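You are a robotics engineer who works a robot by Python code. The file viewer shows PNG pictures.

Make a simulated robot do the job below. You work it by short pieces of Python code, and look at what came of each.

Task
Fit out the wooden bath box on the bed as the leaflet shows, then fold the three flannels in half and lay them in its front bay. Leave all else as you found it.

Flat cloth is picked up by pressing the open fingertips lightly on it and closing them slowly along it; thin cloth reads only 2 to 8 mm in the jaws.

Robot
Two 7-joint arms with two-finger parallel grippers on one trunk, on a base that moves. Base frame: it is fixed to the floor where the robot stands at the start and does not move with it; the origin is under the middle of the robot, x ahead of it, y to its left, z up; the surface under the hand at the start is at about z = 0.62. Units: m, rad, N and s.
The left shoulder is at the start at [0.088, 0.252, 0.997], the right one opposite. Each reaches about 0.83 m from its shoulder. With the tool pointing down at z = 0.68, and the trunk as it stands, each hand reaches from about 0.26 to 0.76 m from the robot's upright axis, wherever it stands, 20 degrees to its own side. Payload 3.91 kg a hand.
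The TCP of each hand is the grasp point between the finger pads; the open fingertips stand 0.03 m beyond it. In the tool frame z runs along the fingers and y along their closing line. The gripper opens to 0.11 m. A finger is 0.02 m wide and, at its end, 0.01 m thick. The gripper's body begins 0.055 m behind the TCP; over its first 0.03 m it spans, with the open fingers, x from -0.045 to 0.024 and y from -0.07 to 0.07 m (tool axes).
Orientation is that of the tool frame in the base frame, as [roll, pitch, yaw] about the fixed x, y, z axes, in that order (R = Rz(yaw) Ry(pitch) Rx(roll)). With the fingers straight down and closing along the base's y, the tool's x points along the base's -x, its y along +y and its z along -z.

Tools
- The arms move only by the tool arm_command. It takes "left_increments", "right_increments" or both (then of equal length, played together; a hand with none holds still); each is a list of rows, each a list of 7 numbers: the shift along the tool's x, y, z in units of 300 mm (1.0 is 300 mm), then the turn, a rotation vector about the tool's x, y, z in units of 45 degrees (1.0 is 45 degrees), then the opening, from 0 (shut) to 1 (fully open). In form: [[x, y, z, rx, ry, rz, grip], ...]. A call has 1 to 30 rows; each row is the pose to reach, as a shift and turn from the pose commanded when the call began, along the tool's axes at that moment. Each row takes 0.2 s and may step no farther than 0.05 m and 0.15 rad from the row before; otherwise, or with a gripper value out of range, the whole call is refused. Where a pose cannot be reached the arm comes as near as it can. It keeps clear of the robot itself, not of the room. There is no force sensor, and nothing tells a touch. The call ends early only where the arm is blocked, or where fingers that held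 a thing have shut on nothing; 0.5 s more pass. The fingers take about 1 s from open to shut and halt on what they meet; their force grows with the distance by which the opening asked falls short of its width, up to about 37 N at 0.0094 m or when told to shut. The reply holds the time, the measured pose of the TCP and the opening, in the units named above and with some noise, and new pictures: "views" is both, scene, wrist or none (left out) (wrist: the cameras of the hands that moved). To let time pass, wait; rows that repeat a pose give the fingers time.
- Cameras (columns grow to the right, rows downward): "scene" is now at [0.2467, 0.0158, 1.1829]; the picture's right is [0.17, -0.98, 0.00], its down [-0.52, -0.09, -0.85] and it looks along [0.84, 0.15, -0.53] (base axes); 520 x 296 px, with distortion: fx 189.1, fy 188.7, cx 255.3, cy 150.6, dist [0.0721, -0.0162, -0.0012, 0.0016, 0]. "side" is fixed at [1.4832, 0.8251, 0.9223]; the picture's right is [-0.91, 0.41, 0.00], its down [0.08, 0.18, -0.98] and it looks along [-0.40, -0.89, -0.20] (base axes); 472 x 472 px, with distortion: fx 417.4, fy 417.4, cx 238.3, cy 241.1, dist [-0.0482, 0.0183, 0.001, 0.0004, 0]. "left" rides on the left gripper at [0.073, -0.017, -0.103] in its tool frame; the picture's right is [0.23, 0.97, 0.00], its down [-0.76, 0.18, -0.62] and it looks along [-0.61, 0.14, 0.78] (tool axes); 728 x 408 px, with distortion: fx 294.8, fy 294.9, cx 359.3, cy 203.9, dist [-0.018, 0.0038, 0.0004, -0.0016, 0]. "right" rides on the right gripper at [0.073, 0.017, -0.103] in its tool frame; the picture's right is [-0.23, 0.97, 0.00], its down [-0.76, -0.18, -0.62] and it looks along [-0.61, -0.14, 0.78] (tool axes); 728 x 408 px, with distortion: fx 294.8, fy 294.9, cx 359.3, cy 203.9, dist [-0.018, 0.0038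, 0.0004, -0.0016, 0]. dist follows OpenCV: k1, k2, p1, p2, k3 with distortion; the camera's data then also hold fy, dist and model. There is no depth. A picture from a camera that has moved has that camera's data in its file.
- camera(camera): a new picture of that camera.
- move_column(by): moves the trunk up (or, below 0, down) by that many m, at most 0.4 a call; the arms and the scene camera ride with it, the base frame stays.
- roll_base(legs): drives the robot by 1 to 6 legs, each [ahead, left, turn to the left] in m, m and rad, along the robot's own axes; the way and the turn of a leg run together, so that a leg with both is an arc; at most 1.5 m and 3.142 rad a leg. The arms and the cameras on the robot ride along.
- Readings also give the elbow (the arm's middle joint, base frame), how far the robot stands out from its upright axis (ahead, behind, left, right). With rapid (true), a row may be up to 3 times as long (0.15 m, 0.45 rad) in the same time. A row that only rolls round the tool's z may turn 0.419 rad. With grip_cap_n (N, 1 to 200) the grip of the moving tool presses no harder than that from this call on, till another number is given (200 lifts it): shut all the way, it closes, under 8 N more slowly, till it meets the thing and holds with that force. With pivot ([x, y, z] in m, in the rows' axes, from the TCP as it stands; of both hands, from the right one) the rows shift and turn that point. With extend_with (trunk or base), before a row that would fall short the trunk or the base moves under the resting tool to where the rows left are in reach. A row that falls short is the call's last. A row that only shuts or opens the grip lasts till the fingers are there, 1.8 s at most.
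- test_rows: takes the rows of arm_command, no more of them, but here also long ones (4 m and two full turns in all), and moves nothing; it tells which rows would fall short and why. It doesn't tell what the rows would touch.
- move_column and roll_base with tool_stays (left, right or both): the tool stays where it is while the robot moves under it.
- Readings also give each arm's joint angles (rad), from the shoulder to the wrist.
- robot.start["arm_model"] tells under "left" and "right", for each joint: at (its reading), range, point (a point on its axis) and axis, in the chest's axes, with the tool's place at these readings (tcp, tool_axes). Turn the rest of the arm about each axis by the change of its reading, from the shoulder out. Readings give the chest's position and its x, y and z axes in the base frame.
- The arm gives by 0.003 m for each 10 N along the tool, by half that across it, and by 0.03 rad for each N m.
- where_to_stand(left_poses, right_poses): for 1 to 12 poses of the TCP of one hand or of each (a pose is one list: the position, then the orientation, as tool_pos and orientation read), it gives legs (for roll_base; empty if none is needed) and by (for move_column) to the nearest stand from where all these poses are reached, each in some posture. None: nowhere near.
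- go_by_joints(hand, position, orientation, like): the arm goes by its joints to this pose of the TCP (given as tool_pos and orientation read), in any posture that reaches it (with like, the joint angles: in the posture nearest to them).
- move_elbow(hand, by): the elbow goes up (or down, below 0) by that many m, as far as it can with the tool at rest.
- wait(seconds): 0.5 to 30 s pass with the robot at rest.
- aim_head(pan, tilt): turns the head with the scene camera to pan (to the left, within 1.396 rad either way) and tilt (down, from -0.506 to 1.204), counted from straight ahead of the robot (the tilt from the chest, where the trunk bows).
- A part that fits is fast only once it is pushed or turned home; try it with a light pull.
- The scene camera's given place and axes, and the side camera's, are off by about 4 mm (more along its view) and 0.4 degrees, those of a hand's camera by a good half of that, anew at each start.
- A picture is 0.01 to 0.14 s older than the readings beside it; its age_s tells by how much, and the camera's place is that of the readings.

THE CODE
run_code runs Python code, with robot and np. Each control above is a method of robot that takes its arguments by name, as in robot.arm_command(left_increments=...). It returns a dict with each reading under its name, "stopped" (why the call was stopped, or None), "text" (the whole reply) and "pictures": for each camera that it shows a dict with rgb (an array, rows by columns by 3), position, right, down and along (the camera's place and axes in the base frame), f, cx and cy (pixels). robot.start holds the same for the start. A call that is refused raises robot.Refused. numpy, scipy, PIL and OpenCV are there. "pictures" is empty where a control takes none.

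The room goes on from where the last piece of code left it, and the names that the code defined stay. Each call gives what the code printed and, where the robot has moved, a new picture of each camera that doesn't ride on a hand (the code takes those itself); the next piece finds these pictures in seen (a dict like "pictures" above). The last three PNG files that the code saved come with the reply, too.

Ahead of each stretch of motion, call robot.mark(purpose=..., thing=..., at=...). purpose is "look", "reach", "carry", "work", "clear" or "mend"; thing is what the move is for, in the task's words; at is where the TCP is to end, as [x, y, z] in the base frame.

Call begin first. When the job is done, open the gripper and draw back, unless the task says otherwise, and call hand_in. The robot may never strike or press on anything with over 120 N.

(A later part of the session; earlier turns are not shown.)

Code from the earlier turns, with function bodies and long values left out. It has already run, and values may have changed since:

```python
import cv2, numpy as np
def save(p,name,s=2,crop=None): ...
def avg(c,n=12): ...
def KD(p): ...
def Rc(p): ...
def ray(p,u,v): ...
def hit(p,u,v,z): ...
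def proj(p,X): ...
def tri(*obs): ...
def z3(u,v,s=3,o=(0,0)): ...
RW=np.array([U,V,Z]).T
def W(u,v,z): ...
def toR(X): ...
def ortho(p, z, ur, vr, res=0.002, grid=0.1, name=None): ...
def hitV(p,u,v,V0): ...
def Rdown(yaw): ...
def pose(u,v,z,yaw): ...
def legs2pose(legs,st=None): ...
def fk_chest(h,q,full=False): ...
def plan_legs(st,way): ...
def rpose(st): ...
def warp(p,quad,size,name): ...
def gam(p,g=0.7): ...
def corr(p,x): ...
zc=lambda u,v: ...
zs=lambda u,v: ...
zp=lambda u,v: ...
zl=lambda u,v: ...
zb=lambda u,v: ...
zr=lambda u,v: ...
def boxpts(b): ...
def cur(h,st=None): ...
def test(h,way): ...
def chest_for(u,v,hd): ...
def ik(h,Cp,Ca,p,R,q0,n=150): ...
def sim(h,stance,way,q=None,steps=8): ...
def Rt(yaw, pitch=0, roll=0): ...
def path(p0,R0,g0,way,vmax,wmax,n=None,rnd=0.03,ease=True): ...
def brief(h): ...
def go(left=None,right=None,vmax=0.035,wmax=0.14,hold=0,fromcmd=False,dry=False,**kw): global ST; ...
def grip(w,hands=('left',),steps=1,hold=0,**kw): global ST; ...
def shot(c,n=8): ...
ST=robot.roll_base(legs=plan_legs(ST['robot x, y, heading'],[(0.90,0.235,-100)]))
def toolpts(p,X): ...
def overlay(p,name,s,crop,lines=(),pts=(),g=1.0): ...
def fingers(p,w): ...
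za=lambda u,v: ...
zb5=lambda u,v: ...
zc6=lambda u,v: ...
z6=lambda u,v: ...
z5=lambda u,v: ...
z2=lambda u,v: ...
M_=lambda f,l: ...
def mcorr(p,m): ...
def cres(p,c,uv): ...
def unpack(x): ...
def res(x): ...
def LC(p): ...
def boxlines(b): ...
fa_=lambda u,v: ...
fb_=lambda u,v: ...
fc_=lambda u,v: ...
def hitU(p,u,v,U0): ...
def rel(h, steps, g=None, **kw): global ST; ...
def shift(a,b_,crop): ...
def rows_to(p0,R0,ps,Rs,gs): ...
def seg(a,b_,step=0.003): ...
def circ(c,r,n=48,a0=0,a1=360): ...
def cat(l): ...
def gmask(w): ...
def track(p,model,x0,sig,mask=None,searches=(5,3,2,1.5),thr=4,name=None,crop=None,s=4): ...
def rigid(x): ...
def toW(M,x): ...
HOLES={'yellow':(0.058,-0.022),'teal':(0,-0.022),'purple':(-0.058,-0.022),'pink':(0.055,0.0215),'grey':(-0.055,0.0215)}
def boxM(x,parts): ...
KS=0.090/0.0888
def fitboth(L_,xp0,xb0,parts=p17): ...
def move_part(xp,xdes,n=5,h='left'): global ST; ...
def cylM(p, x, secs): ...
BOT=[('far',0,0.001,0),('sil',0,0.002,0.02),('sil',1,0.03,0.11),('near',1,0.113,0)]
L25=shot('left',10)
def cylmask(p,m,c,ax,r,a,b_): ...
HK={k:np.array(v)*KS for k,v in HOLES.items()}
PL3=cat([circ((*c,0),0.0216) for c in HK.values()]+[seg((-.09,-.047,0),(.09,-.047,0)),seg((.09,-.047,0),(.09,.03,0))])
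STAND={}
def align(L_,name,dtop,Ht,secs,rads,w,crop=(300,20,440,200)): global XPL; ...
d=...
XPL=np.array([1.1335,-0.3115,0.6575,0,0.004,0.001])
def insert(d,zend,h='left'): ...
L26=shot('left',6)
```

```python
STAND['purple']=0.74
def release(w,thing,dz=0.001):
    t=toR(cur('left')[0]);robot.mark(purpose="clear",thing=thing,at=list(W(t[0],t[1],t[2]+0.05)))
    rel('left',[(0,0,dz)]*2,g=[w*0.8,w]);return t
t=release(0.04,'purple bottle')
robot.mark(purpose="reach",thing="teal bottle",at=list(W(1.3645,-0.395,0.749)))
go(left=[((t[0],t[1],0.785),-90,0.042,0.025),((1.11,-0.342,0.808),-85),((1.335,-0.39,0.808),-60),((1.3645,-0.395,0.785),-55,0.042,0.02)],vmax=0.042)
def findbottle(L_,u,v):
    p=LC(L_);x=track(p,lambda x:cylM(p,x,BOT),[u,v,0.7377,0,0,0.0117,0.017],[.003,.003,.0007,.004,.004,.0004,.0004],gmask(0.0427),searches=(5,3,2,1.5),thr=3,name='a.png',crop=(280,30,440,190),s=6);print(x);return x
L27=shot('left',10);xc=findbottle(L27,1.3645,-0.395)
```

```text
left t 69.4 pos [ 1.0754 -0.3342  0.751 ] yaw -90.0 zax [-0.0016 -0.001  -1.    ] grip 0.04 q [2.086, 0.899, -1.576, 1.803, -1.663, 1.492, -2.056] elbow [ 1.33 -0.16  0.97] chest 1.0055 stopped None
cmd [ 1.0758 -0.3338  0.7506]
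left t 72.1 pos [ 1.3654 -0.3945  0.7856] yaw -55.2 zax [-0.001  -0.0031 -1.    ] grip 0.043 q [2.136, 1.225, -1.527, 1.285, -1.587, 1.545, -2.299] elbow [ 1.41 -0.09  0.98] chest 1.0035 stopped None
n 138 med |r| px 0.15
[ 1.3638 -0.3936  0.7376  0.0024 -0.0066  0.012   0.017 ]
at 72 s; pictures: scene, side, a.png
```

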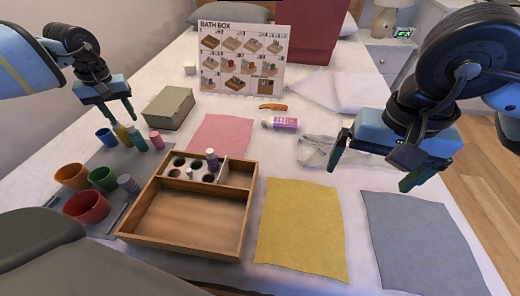

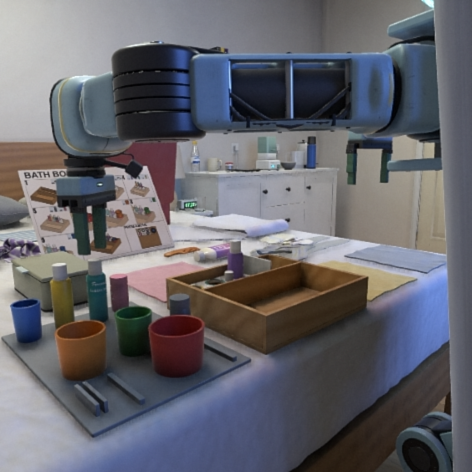

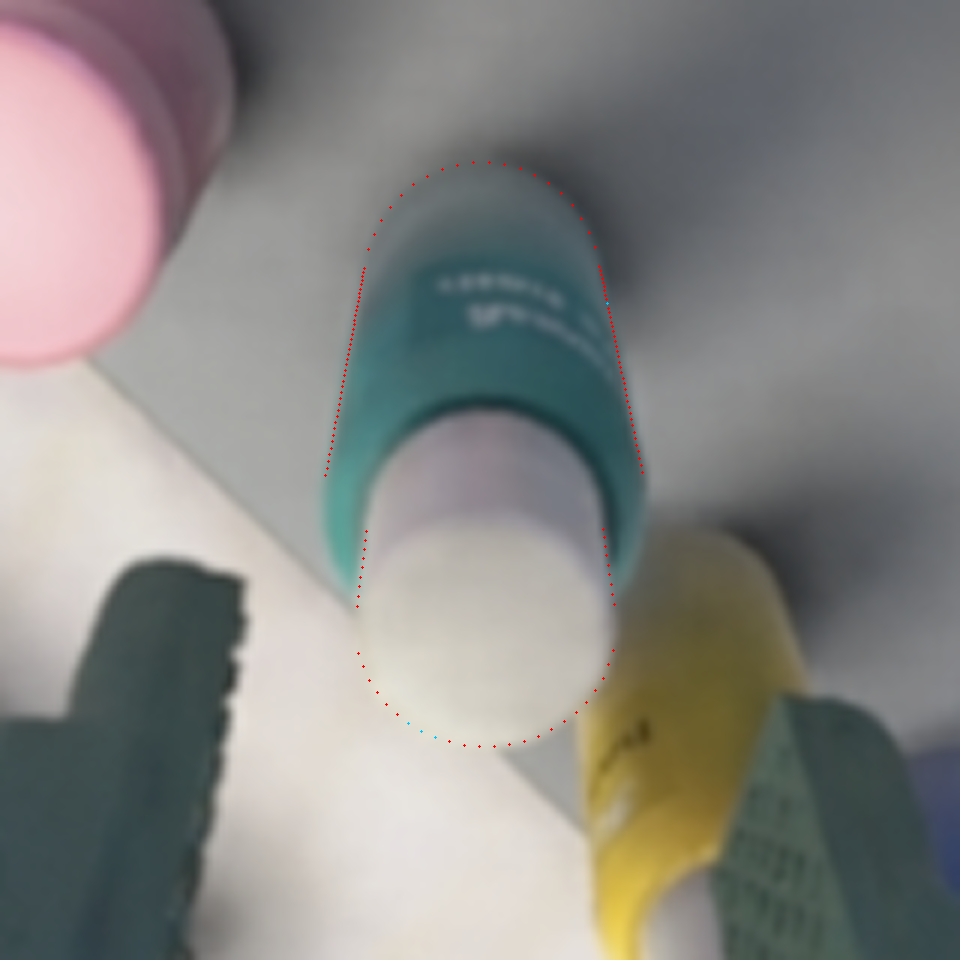

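```python
def pickbottle(xc,yaw,name,yaw2):
    u,v=xc[0]+0.02*xc[3],xc[1]+0.02*xc[4]
    go(left=[((u,v,0.749),yaw,0.038)],vmax=0.018)
    grip(0.0,grip_cap_n=22)
    assert 0.02<ST['left_grip_width']<0.03
    hu,hv=XPL[:2]+HK[name]
    robot.mark(purpose="carry",thing=name+" bottle",at=list(W(hu,hv,0.751)))
    go(left=[((u,v,0.80),yaw,None,0.025),((u-0.025,v+0.005,0.842),yaw),((hu+0.022,hv-0.003,0.842),yaw2),((hu,hv,0.818),yaw2,None,0.02),((hu,hv,0.793),yaw2,None,0.012)],vmax=0.04)
BOT2=[('far',0,0.001,0),('sil',1,0.035,0.11),('near',1,0.113,0)]
pickbottle(xc,-55,'teal',-60)
L28=shot('left',10)
d,xc,xp=align(L28,'teal',0.0112,0.114,BOT2,[0.0118,0.017],0.023)
```

```text
left t 73.2 pos [ 1.363  -0.3936  0.7489] yaw -54.9 zax [-0.0002 -0.0026 -1.    ] grip 0.0392 q [2.101, 1.218, -1.595, 1.283, -1.571, 1.443, -2.286] elbow [ 1.41 -0.09  0.98] chest 1.004 stopped None
left t 74.2 pos [ 1.363  -0.3937  0.7491] yaw -54.9 zax [-0.0002 -0.0026 -1.    ] grip 0.0231 q [2.101, 1.218, -1.595, 1.283, -1.571, 1.443, -2.286] elbow [ 1.41 -0.09  0.98] chest 1.004 stopped None
left t 77.3 pos [ 1.1341 -0.3339  0.7922] yaw -59.9 zax [-0.0024  0.0009 -1.    ] grip 0.023 q [2.162, 1.047, -1.55, 1.833, -1.592, 1.562, -1.651] elbow [ 1.37 -0.13  0.99] chest 1.0042 stopped None
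n 92 med |r| px 0.13
n 152 med |r| px 0.16
cyl [ 1.1346 -0.3348  0.7811  0.0036  0.0013  0.0119  0.0173] 
plate [ 1.1336 -0.3118  0.6569  0.0008  0.0012  0.0049] 
hole [ 1.1337 -0.3341  0.6569] bottom [ 1.135  -0.3346  0.6671] corr [-0.0013  0.0005]
at 77 s; pictures: scene, side, a.png, b.png
```

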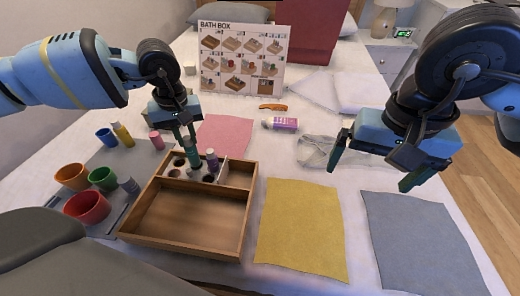

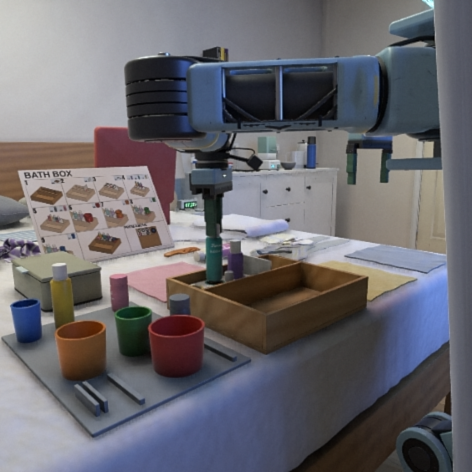

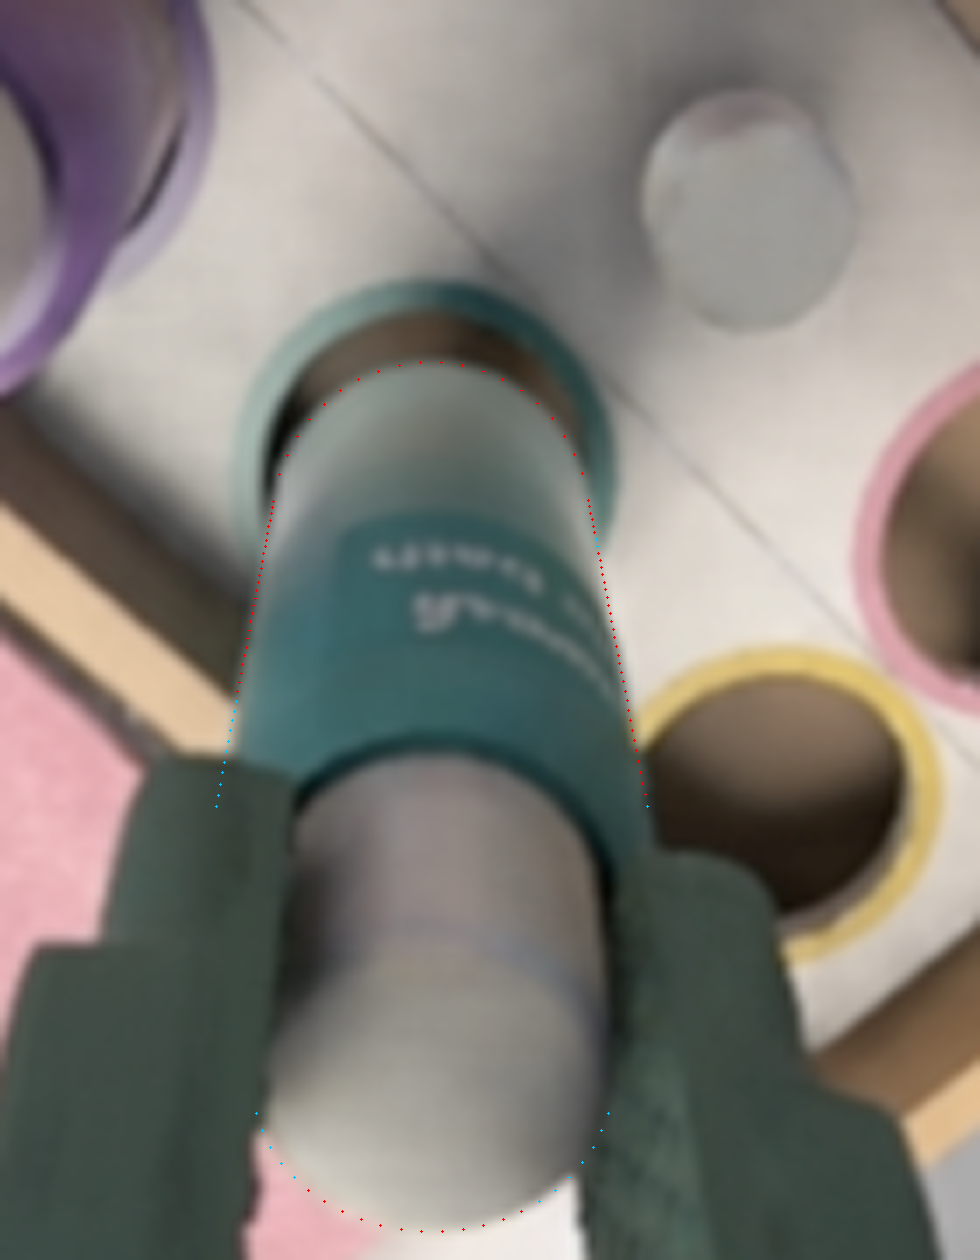

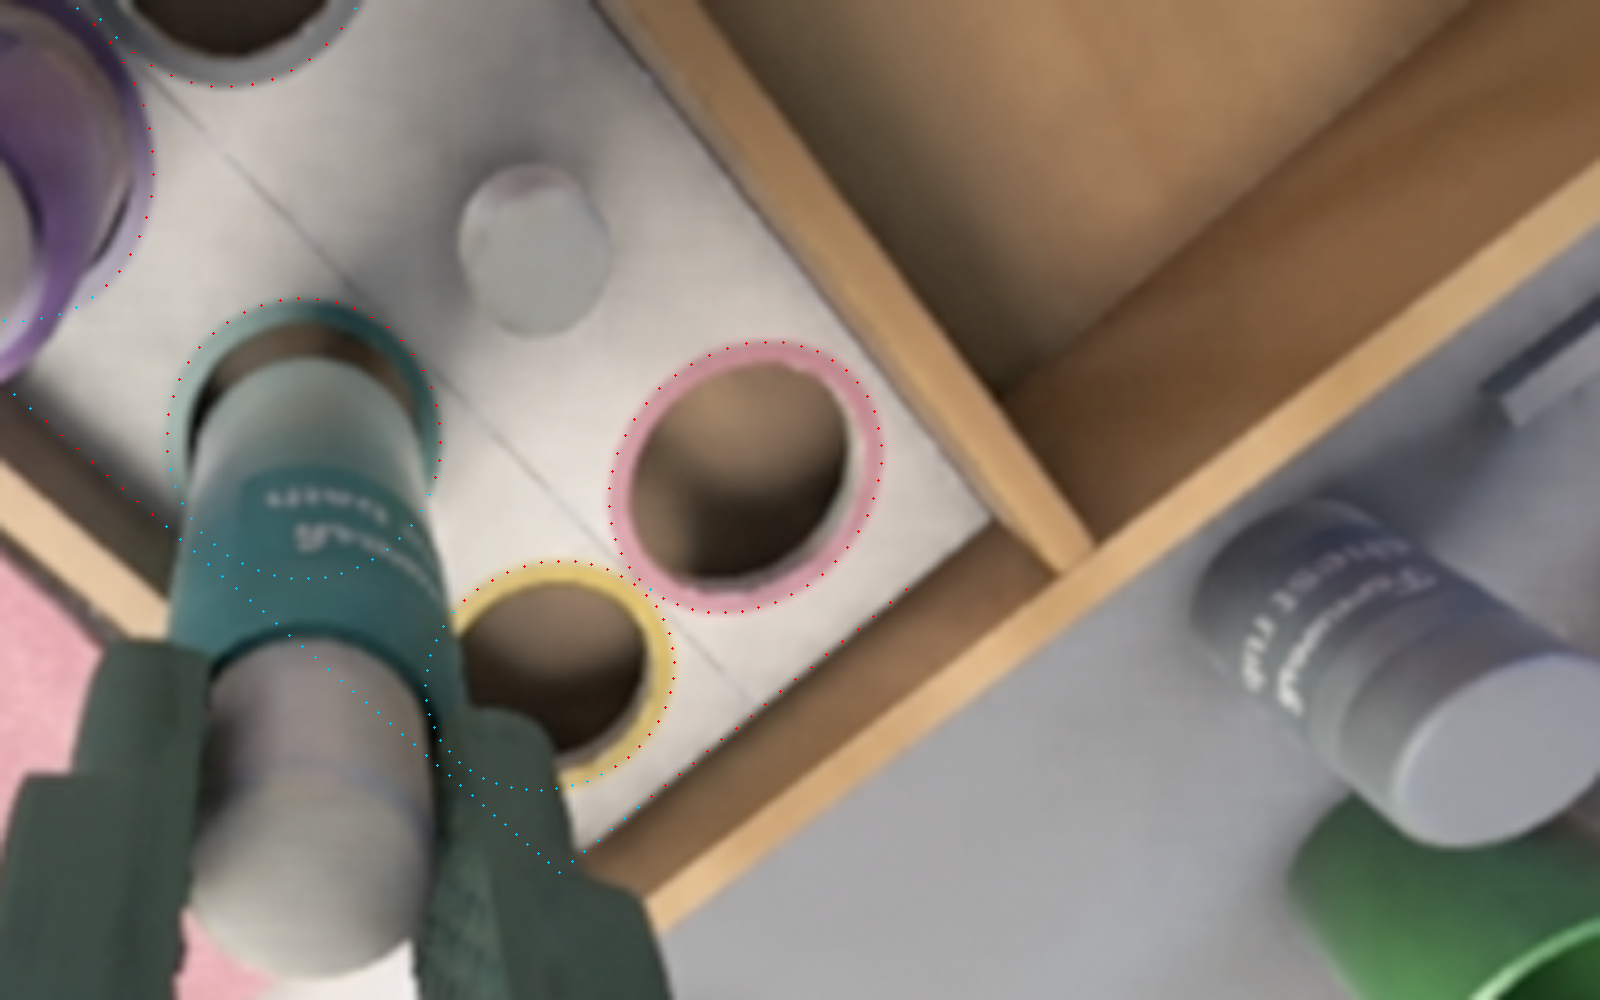

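```python
ok=insert(d,0.7497);assert ok
assert abs(toR(cur('left')[0])[2]-0.751)<0.0015
STAND['teal']=0.74
t=release(0.04,'teal bottle')
robot.mark(purpose="reach",thing="yellow bottle",at=list(W(1.4222,-0.4055,0.749)))
go(left=[((t[0],t[1],0.785),-60,0.042,0.025),((t[0]+0.035,-0.345,0.808),-58),((1.395,-0.40,0.808),-47),((1.4222,-0.4055,0.785),-45,0.042,0.02)],vmax=0.042)
L29=shot('left',10);xc=findbottle(L29,1.4222,-0.4055);save(L29,'left.png',2)
```

```text
left t 78.5 pos [ 1.1326 -0.3334  0.7761] yaw -59.9 zax [-0.0024  0.0009 -1.    ] grip 0.023 q [2.133, 1.042, -1.56, 1.833, -1.616, 1.531, -1.648] elbow [ 1.37 -0.13  0.98] chest 1.0042 stopped None
cmd [ 1.1322 -0.3333  0.7767]
lag 0.00018623802037265325
left t 79.7 pos [ 1.133  -0.3338  0.751 ] yaw -59.9 zax [-0.0024  0.0009 -1.    ] grip 0.023 q [2.086, 1.037, -1.574, 1.822, -1.653, 1.484, -1.651] elbow [ 1.37 -0.14  0.97] chest 1.0043 stopped None
cmd [ 1.1322 -0.3333  0.7503]
end lag 0.0012999999999999678
left t 80.2 pos [ 1.1329 -0.3339  0.7508] yaw -59.9 zax [-0.0024  0.0009 -1.    ] grip 0.04 q [2.084, 1.037, -1.574, 1.822, -1.653, 1.484, -1.651] elbow [ 1.37 -0.14  0.97] chest 1.0042 stopped None
cmd [ 1.1322 -0.3333  0.7513]
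left t 82.9 pos [ 1.4215 -0.4045  0.7862] yaw -45.2 zax [ 0.0025 -0.0003 -1.    ] grip 0.043 q [2.157, 1.197, -1.548, 1.056, -1.578, 1.545, -2.323] elbow [ 1.4  -0.1   0.99] chest 1.0026 stopped None
n 141 med |r| px 0.25
[ 1.4235 -0.4054  0.7375  0.0017 -0.0055  0.012   0.0171]
at 83 s; pictures: scene, side, a.png, left.png
```

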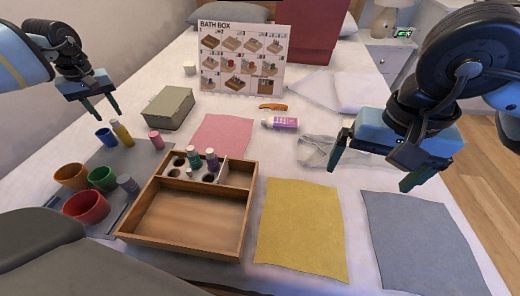

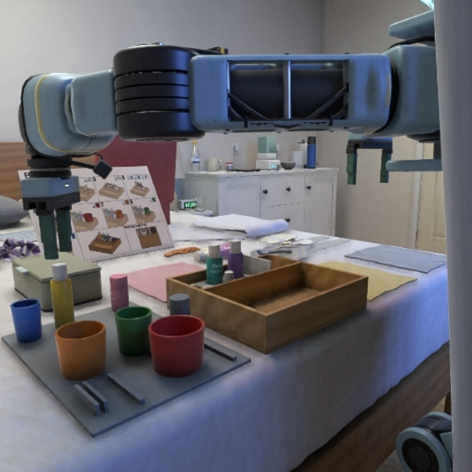

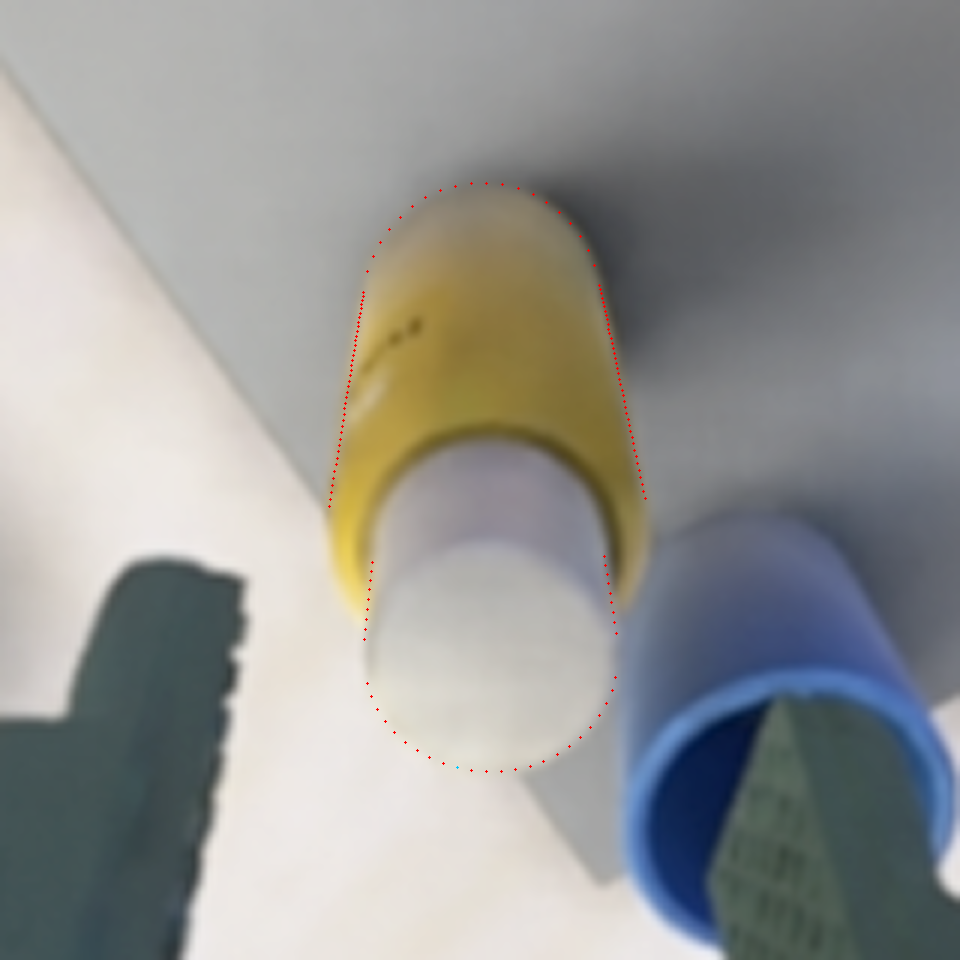

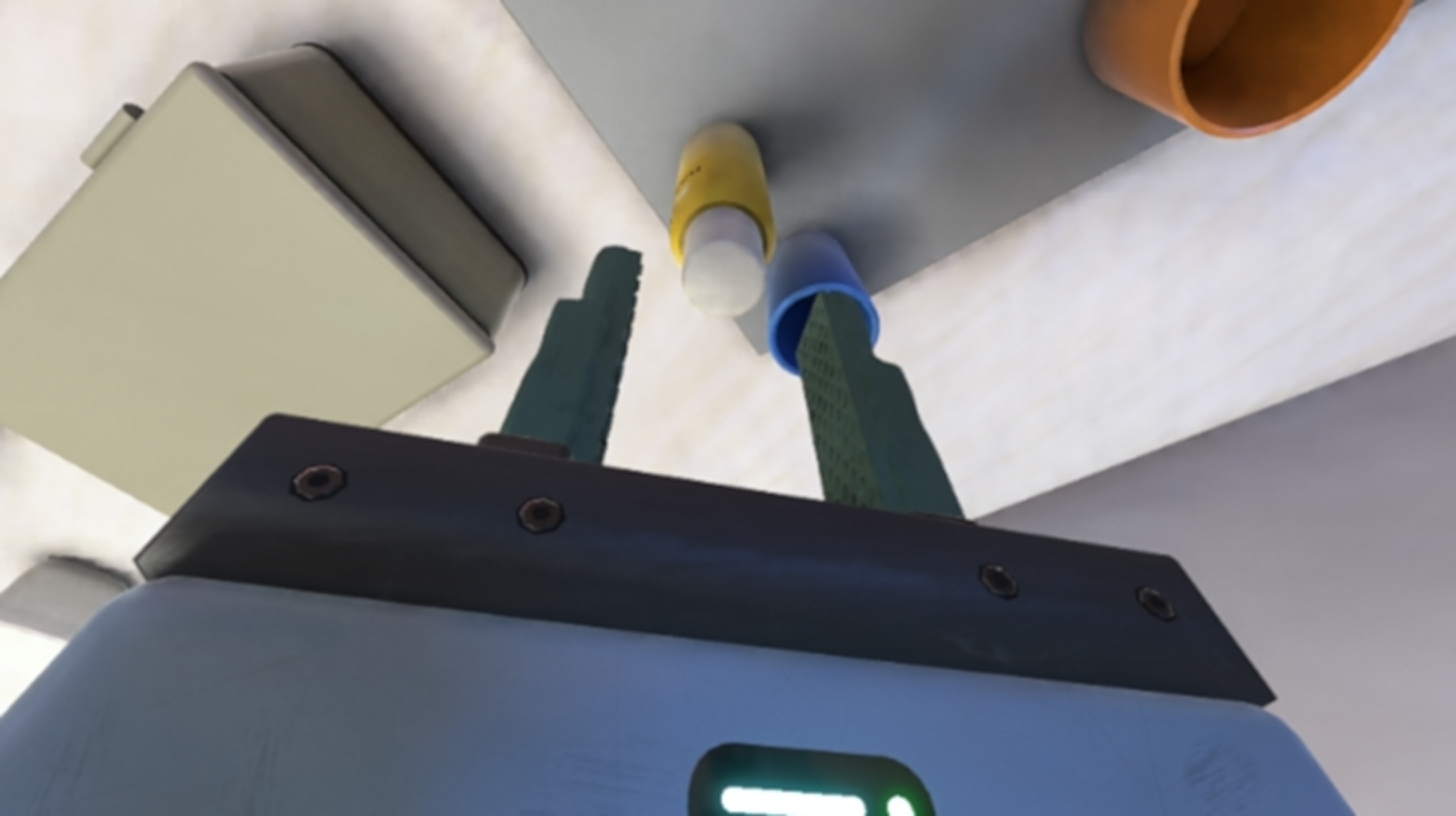

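```python
pickbottle(xc,-45,'yellow',-75)
L30=shot('left',10)
d,xc,xp=align(L30,'yellow',0.0112,0.114,BOT2,[0.0118,0.017],0.023)
```

```text
left t 84.3 pos [ 1.4235 -0.4062  0.7491] yaw -44.8 zax [ 0.0025  0.0026 -1.    ] grip 0.037 q [2.079, 1.18, -1.553, 1.023, -1.562, 1.464, -2.332] elbow [ 1.4  -0.1   0.97] chest 1.0026 stopped None
left t 85.5 pos [ 1.4235 -0.4063  0.749 ] yaw -44.8 zax [ 0.0025 -0.0003 -1.    ] grip 0.023 q [2.079, 1.18, -1.553, 1.023, -1.562, 1.463, -2.332] elbow [ 1.4  -0.1   0.97] chest 1.0026 stopped None
left t 88.5 pos [ 1.1921 -0.3335  0.7929] yaw -75.0 zax [ 0.0015  0.0004 -1.    ] grip 0.023 q [2.152, 1.169, -1.539, 1.819, -1.593, 1.564, -2.054] elbow [ 1.4  -0.1   0.99] chest 1.0047 stopped None
n 85 med |r| px 0.22
n 131 med |r| px 0.14
cyl [ 1.1921 -0.3328  0.7817  0.0006 -0.0056  0.0117  0.0174] 
plate [ 1.1331 -0.3121  0.6568  0.0018 -0.0025  0.0055] 
hole [ 1.192  -0.3341  0.6569] bottom [ 1.1922 -0.3334  0.6677] corr [-0.0002 -0.0007]
at 89 s; pictures: scene, side, a.png, b.png
```

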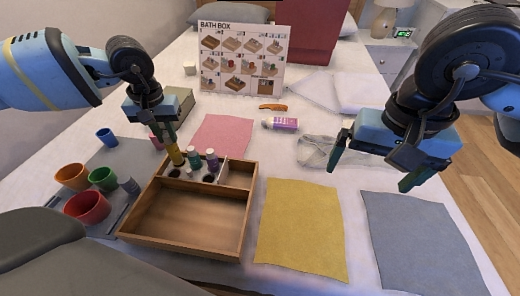

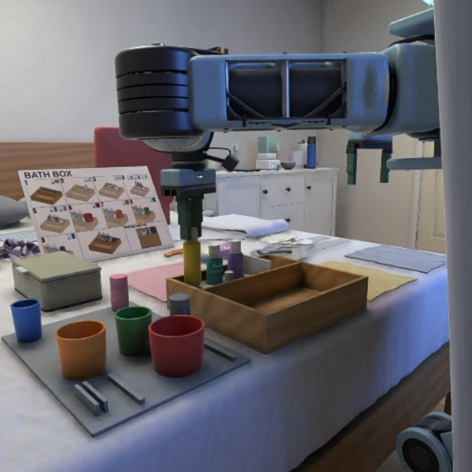

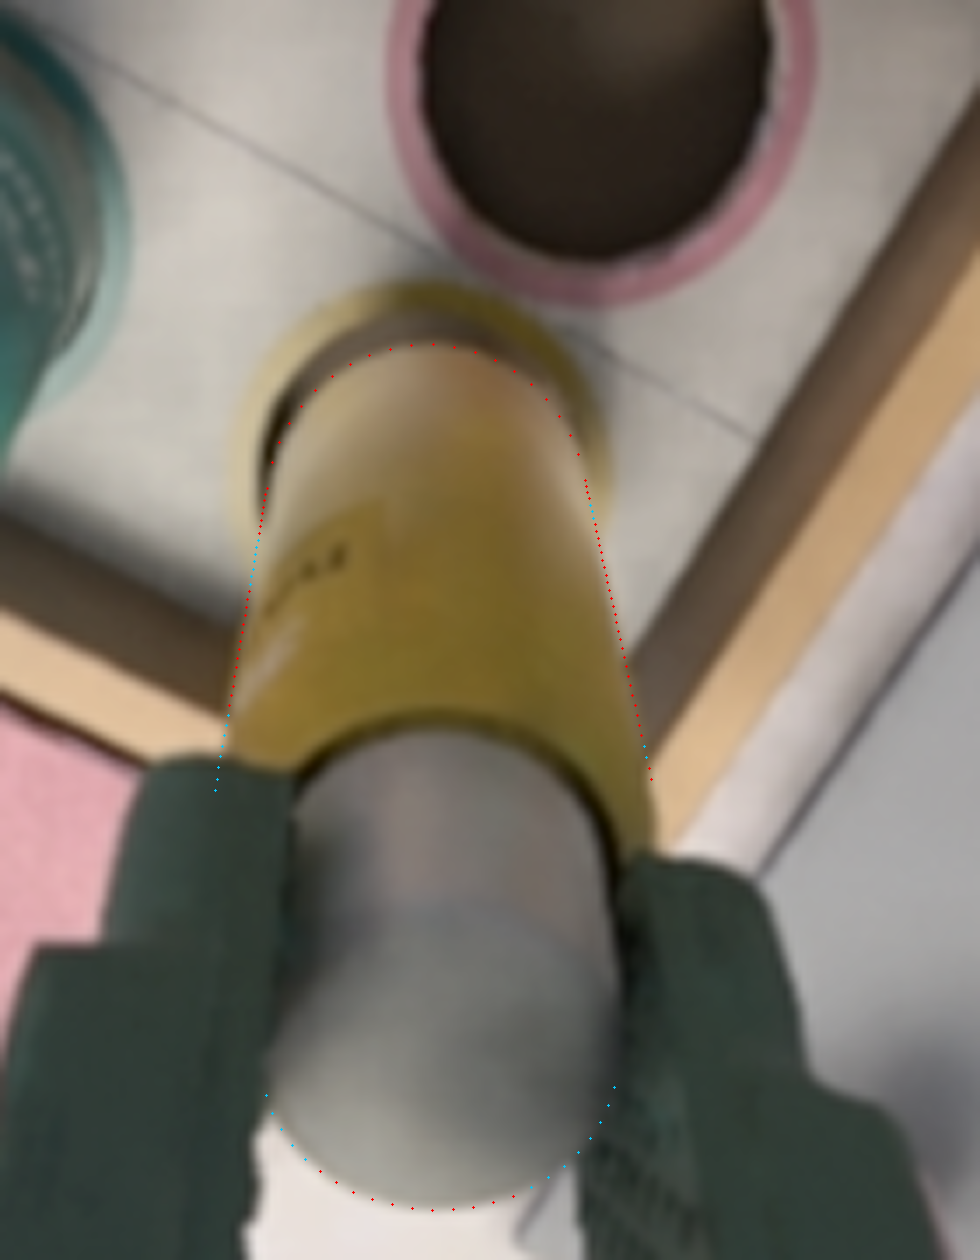

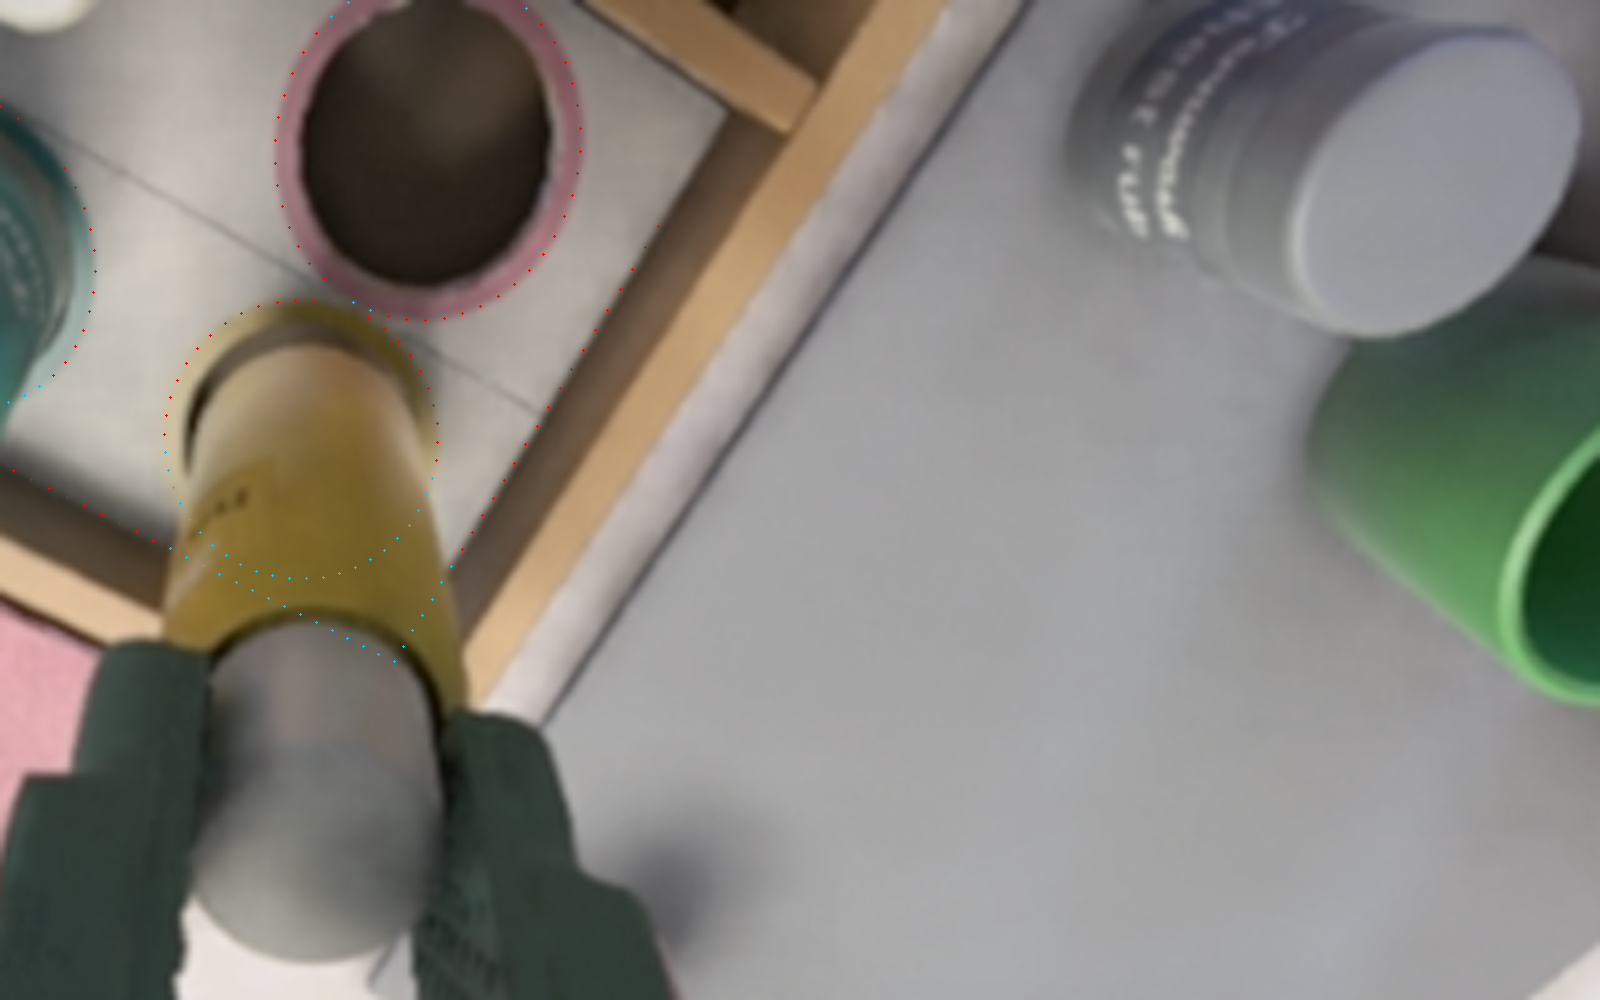

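```python
ok=insert(d,0.7497);assert ok
assert abs(toR(cur('left')[0])[2]-0.751)<0.0015
STAND['yellow']=0.74
t=release(0.04,'yellow bottle')
robot.mark(purpose="reach",thing="grey jar",at=list(W(1.2965,-0.231,0.7073)))
go(left=[((t[0],t[1],0.785),-75,0.044,0.025),((t[0]+0.025,-0.31,0.797),-75,0.05),((1.28,-0.245,0.775),-75,0.054),((1.2965,-0.231,0.742),-75,0.054,0.02)],vmax=0.04)
JAR=[('far',0,0.001,0),('sil',0,0.002,0.015),('sil',1,0.03,0.066),('near',1,0.069,0)]
def findjar(L_,u,v):
    p=LC(L_);x=track(p,lambda x:cylM(p,x,JAR),[u,v,0.6933,0,0,0.0172,0.0172],[.003,.003,.0007,.004,.004,.001,.001],gmask(0.054),searches=(5,3,2,1.5),thr=2.5,name='a.png',crop=(280,30,440,190),s=6);print(x);return x
L31=shot('left',10);xc=findjar(L31,1.2965,-0.231)
```

```text
left t 89.8 pos [ 1.1925 -0.3348  0.7764] yaw -75.0 zax [ 0.0035  0.0009 -1.    ] grip 0.023 q [2.121, 1.166, -1.548, 1.812, -1.614, 1.531, -2.056] elbow [ 1.4  -0.1   0.98] chest 1.0047 stopped None
cmd [ 1.1921 -0.3345  0.7762]
lag 0.00025833854406387413
left t 91.0 pos [ 1.1919 -0.3344  0.7513] yaw -75.0 zax [ 0.0035  0.0009 -1.    ] grip 0.023 q [2.098, 1.159, -1.595, 1.801, -1.639, 1.468, -2.056] elbow [ 1.39 -0.11  0.98] chest 1.0045 stopped None
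cmd [ 1.1921 -0.3345  0.7495]
end lag 0.0015999999999999348
left t 91.5 pos [ 1.1916 -0.3342  0.7509] yaw -75.0 zax [ 0.004 -0.001 -1.   ] grip 0.04 q [2.098, 1.161, -1.595, 1.805, -1.641, 1.468, -2.054] elbow [ 1.39 -0.11  0.98] chest 1.0044 stopped None
cmd [ 1.1921 -0.3345  0.7505]
left t 93.6 pos [ 1.2972 -0.2304  0.7421] yaw -75.0 zax [-0.0021  0.0015 -1.    ] grip 0.053 q [2.011, 1.602, -1.58, 2.079, -1.66, 1.393, -2.218] elbow [1.46 0.03 0.99] chest 1.0044 stopped None
n 82 med |r| px 0.12
[ 1.2956 -0.231   0.6933 -0.0015 -0.0159  0.0169  0.0171]
at 94 s; pictures: scene, side, a.png
```

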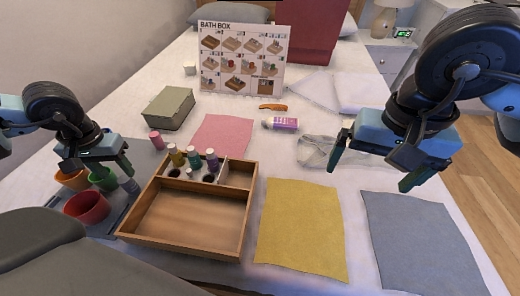

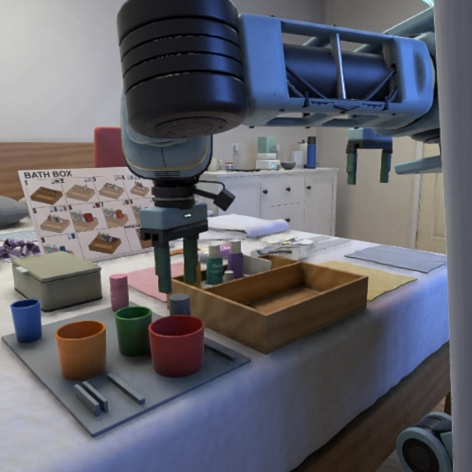

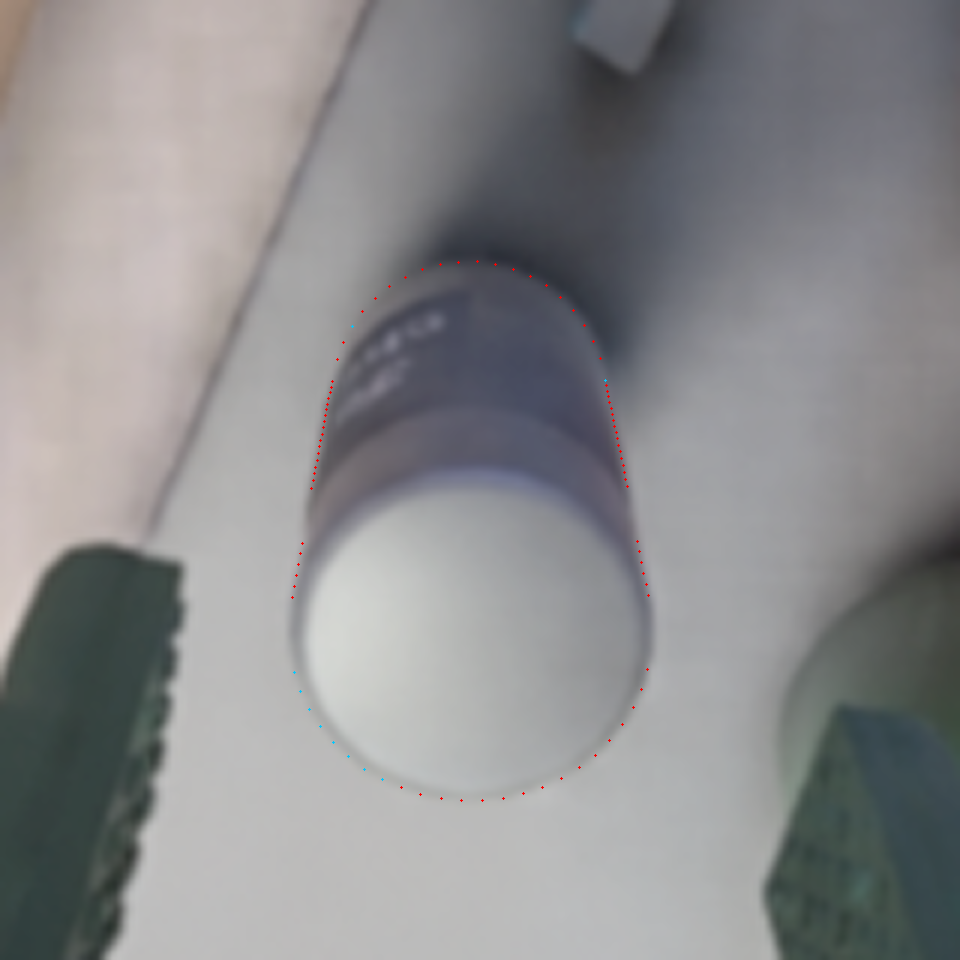

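```python
go(left=[((1.2956,-0.2313,0.7073),-75,0.05)],vmax=0.018)
grip(0.0,grip_cap_n=22)
assert 0.03<ST['left_grip_width']<0.037
hu,hv=XPL[:2]+HK['grey']
robot.mark(purpose="carry",thing="grey jar",at=list(W(hu,hv,0.7093)))
go(left=[((1.2956,-0.2313,0.76),-75,None,0.025),((1.27,-0.235,0.797),-77),((hu+0.02,-0.262,0.797),-88),((hu,hv,0.778),-90,None,0.02),((hu,hv,0.7515),-90,None,0.012)],vmax=0.04)
JAR2=[('far',0,0.001,0),('sil',1,0.028,0.064),('near',1,0.0665,0)]
L32=shot('left',10)
d,xc,xp=align(L32,'grey',0.014,0.0697,JAR2,[0.017,0.017],0.034)
```

```text
left t 94.7 pos [ 1.2956 -0.2316  0.7072] yaw -75.1 zax [-0.0023  0.0025 -1.    ] grip 0.05 q [1.944, 1.571, -1.62, 2.049, -1.71, 1.3, -2.206] elbow [1.46 0.02 0.98] chest 1.0044 stopped None
left t 95.8 pos [ 1.2955 -0.2315  0.7071] yaw -75.1 zax [-0.0023  0.0025 -1.    ] grip 0.0326 q [1.943, 1.571, -1.62, 2.049, -1.712, 1.299, -2.206] elbow [1.46 0.02 0.98] chest 1.0044 stopped None
left t 98.8 pos [ 1.0772 -0.2906  0.7517] yaw -90.1 zax [-0.0006  0.002  -1.    ] grip 0.0326 q [2.103, 0.969, -1.607, 1.981, -1.669, 1.487, -1.948] elbow [ 1.35 -0.15  0.97] chest 1.0044 stopped None
n 60 med |r| px 0.15
n 114 med |r| px 0.24
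cyl [ 1.0773 -0.2904  0.7377 -0.0048  0.009   0.0169  0.017 ] 
plate [ 1.1336 -0.3115  0.6574  0.0004  0.0041 -0.0012] 
hole [ 1.0779 -0.2897  0.6577] bottom [ 1.0769 -0.2898  0.668 ] corr [0.001  0.0001]
at 99 s; pictures: scene, side, a.png, b.png
```

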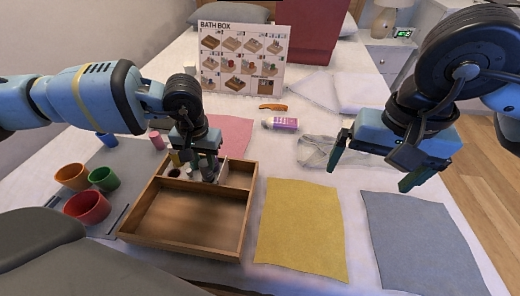

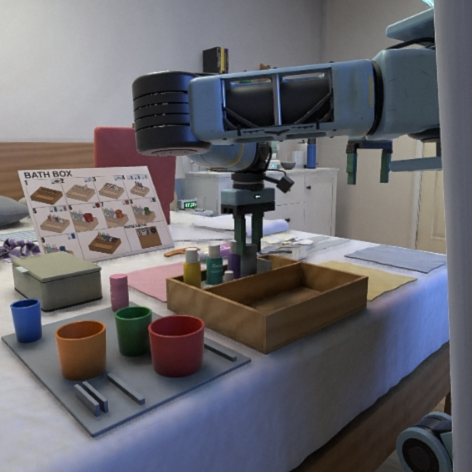

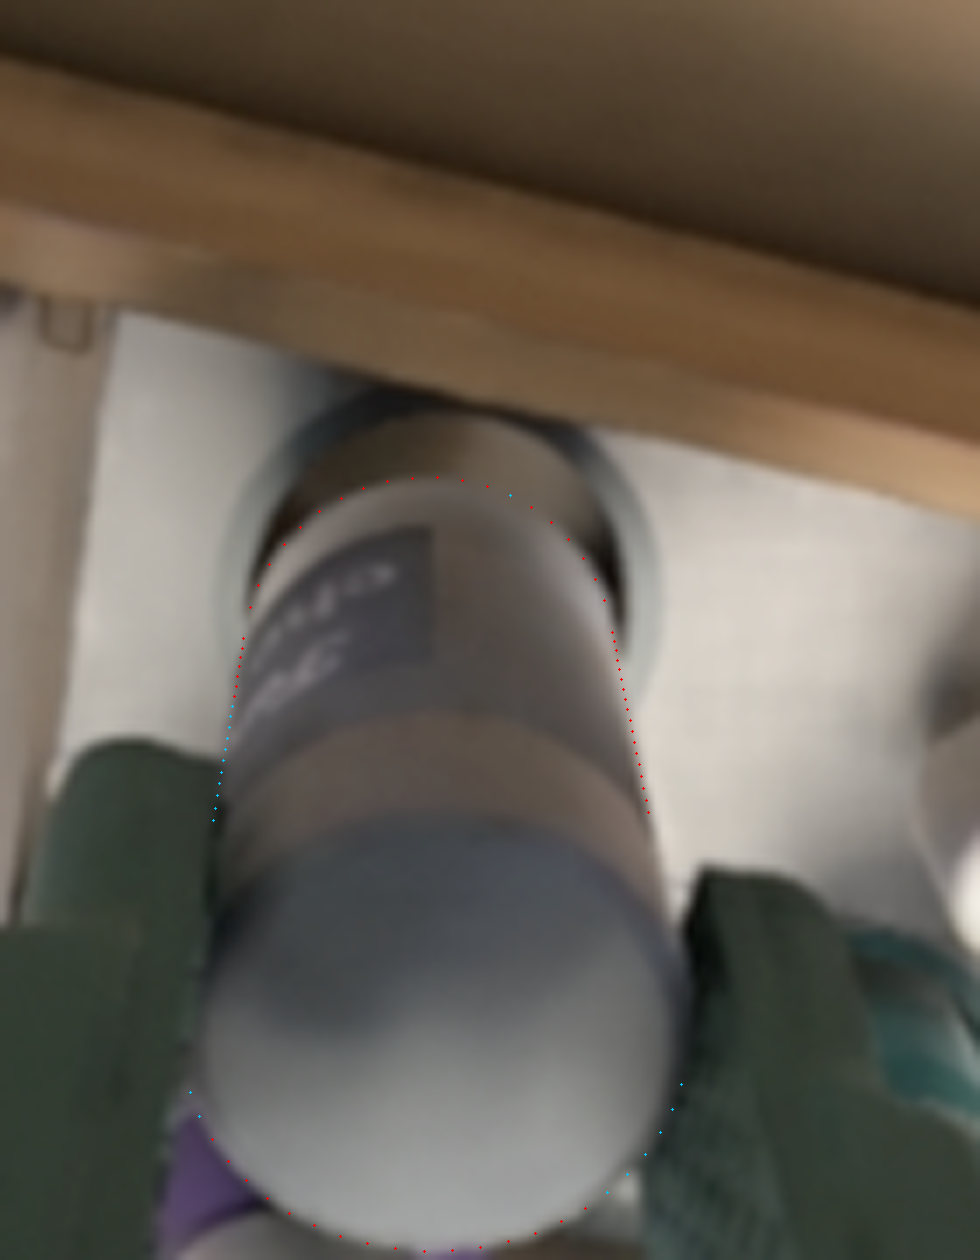

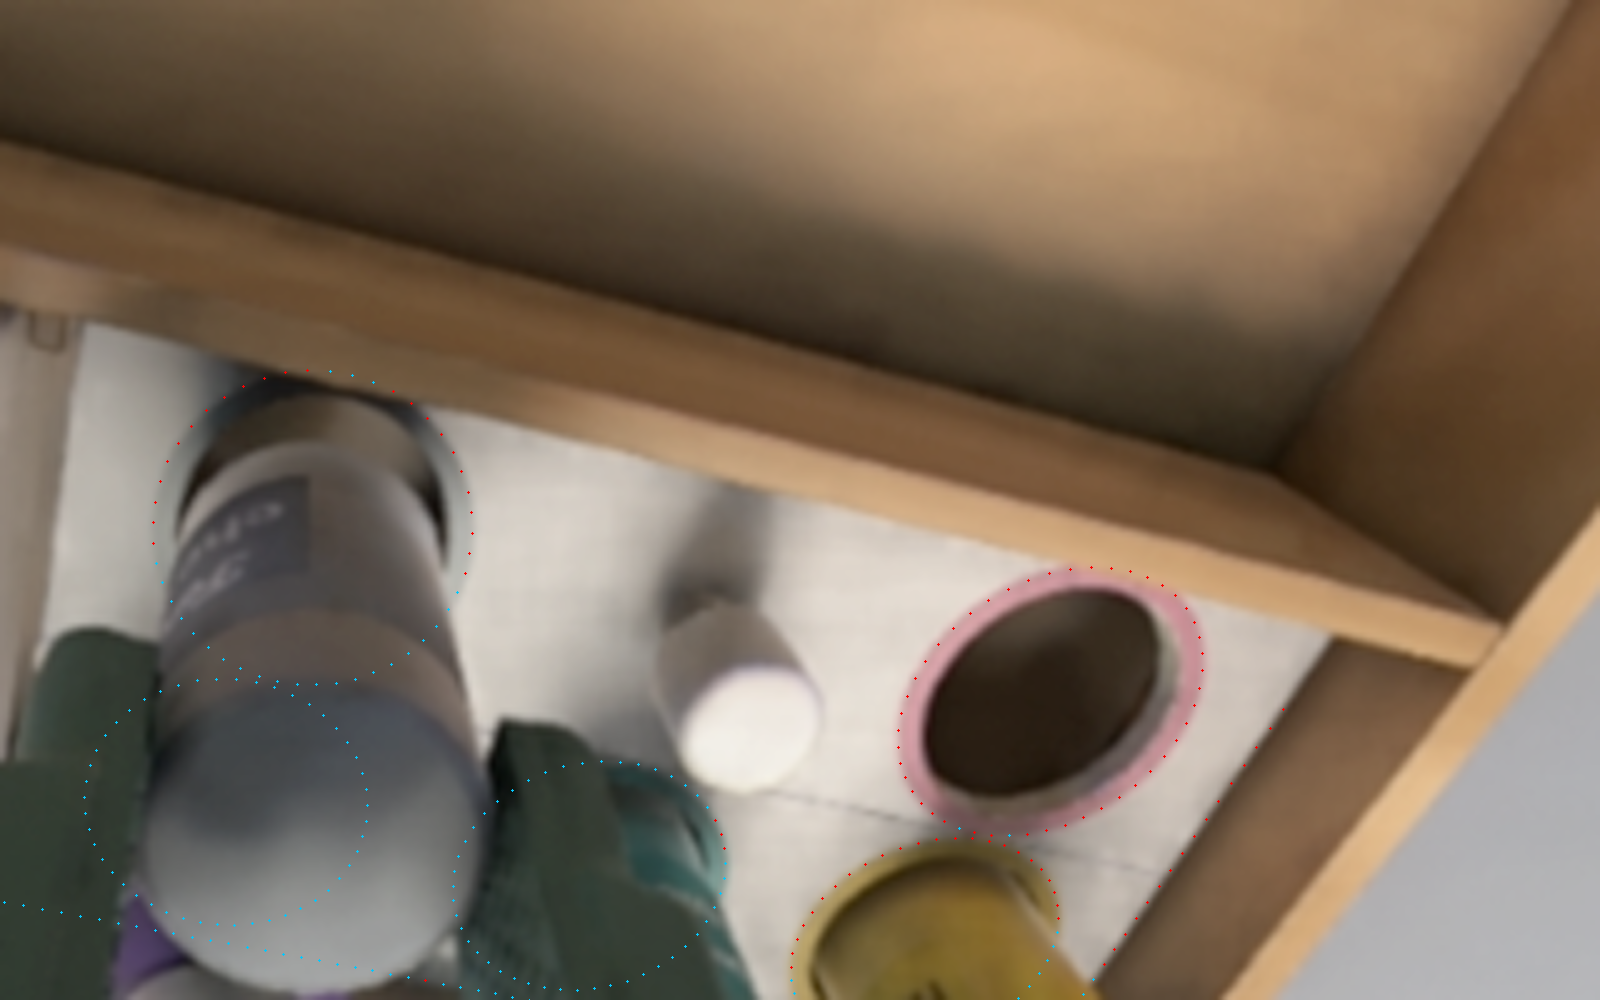

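```python
ok=insert(d+[0,0.0002,0],0.7078);assert ok
assert abs(toR(cur('left')[0])[2]-0.7091)<0.0015
STAND['grey']=0.696
t=release(0.043,'grey jar')
robot.mark(purpose="reach",thing="pink jar",at=list(W(1.3113,-0.414,0.7073)))
go(left=[((t[0],t[1],0.745),-90,0.044,0.025),((t[0]+0.01,t[1],0.795),-88,0.054),((1.27,-0.385,0.795),-68),((1.305,-0.41,0.772),-62),((1.3113,-0.414,0.742),-60,0.054,0.02)],vmax=0.042)
JAR[3]=('near',1,0.0665,0)
L33=shot('left',10);xc=findjar(L33,1.3113,-0.414)
```

```text
left t 100.3 pos [ 1.0785 -0.2905  0.7352] yaw -90.1 zax [-0.0006  0.002  -1.    ] grip 0.0326 q [2.072, 0.967, -1.618, 1.972, -1.698, 1.459, -1.951] elbow [ 1.35 -0.15  0.96] chest 1.0044 stopped None
cmd [ 1.0787 -0.2894  0.7352]
lag -0.0001733910156368479
left t 101.5 pos [ 1.078  -0.2905  0.7092] yaw -90.1 zax [-0.0006  0.002  -1.    ] grip 0.0326 q [2.023, 0.956, -1.635, 1.951, -1.745, 1.414, -1.955] elbow [ 1.35 -0.15  0.95] chest 1.0045 stopped None
cmd [ 1.0787 -0.2894  0.7078]
end lag 0.0014000000000000679
left t 102.0 pos [ 1.078  -0.2905  0.7089] yaw -90.1 zax [-0.0006  0.002  -1.    ] grip 0.0426 q [2.023, 0.956, -1.635, 1.951, -1.745, 1.414, -1.955] elbow [ 1.35 -0.15  0.95] chest 1.0044 stopped None
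cmd [ 1.0787 -0.2894  0.7088]
left t 104.9 pos [ 1.3121 -0.4134  0.742 ] yaw -59.7 zax [-0.002   0.0023 -1.    ] grip 0.0544 q [2.089, 1.117, -1.58, 1.279, -1.585, 1.45, -2.272] elbow [ 1.39 -0.12  0.97] chest 1.0015 stopped None
n 92 med |r| px 0.12
[ 1.3106 -0.4127  0.6933  0.0014  0.0017  0.0168  0.0167]
at 105 s; pictures: scene, side, a.png
```

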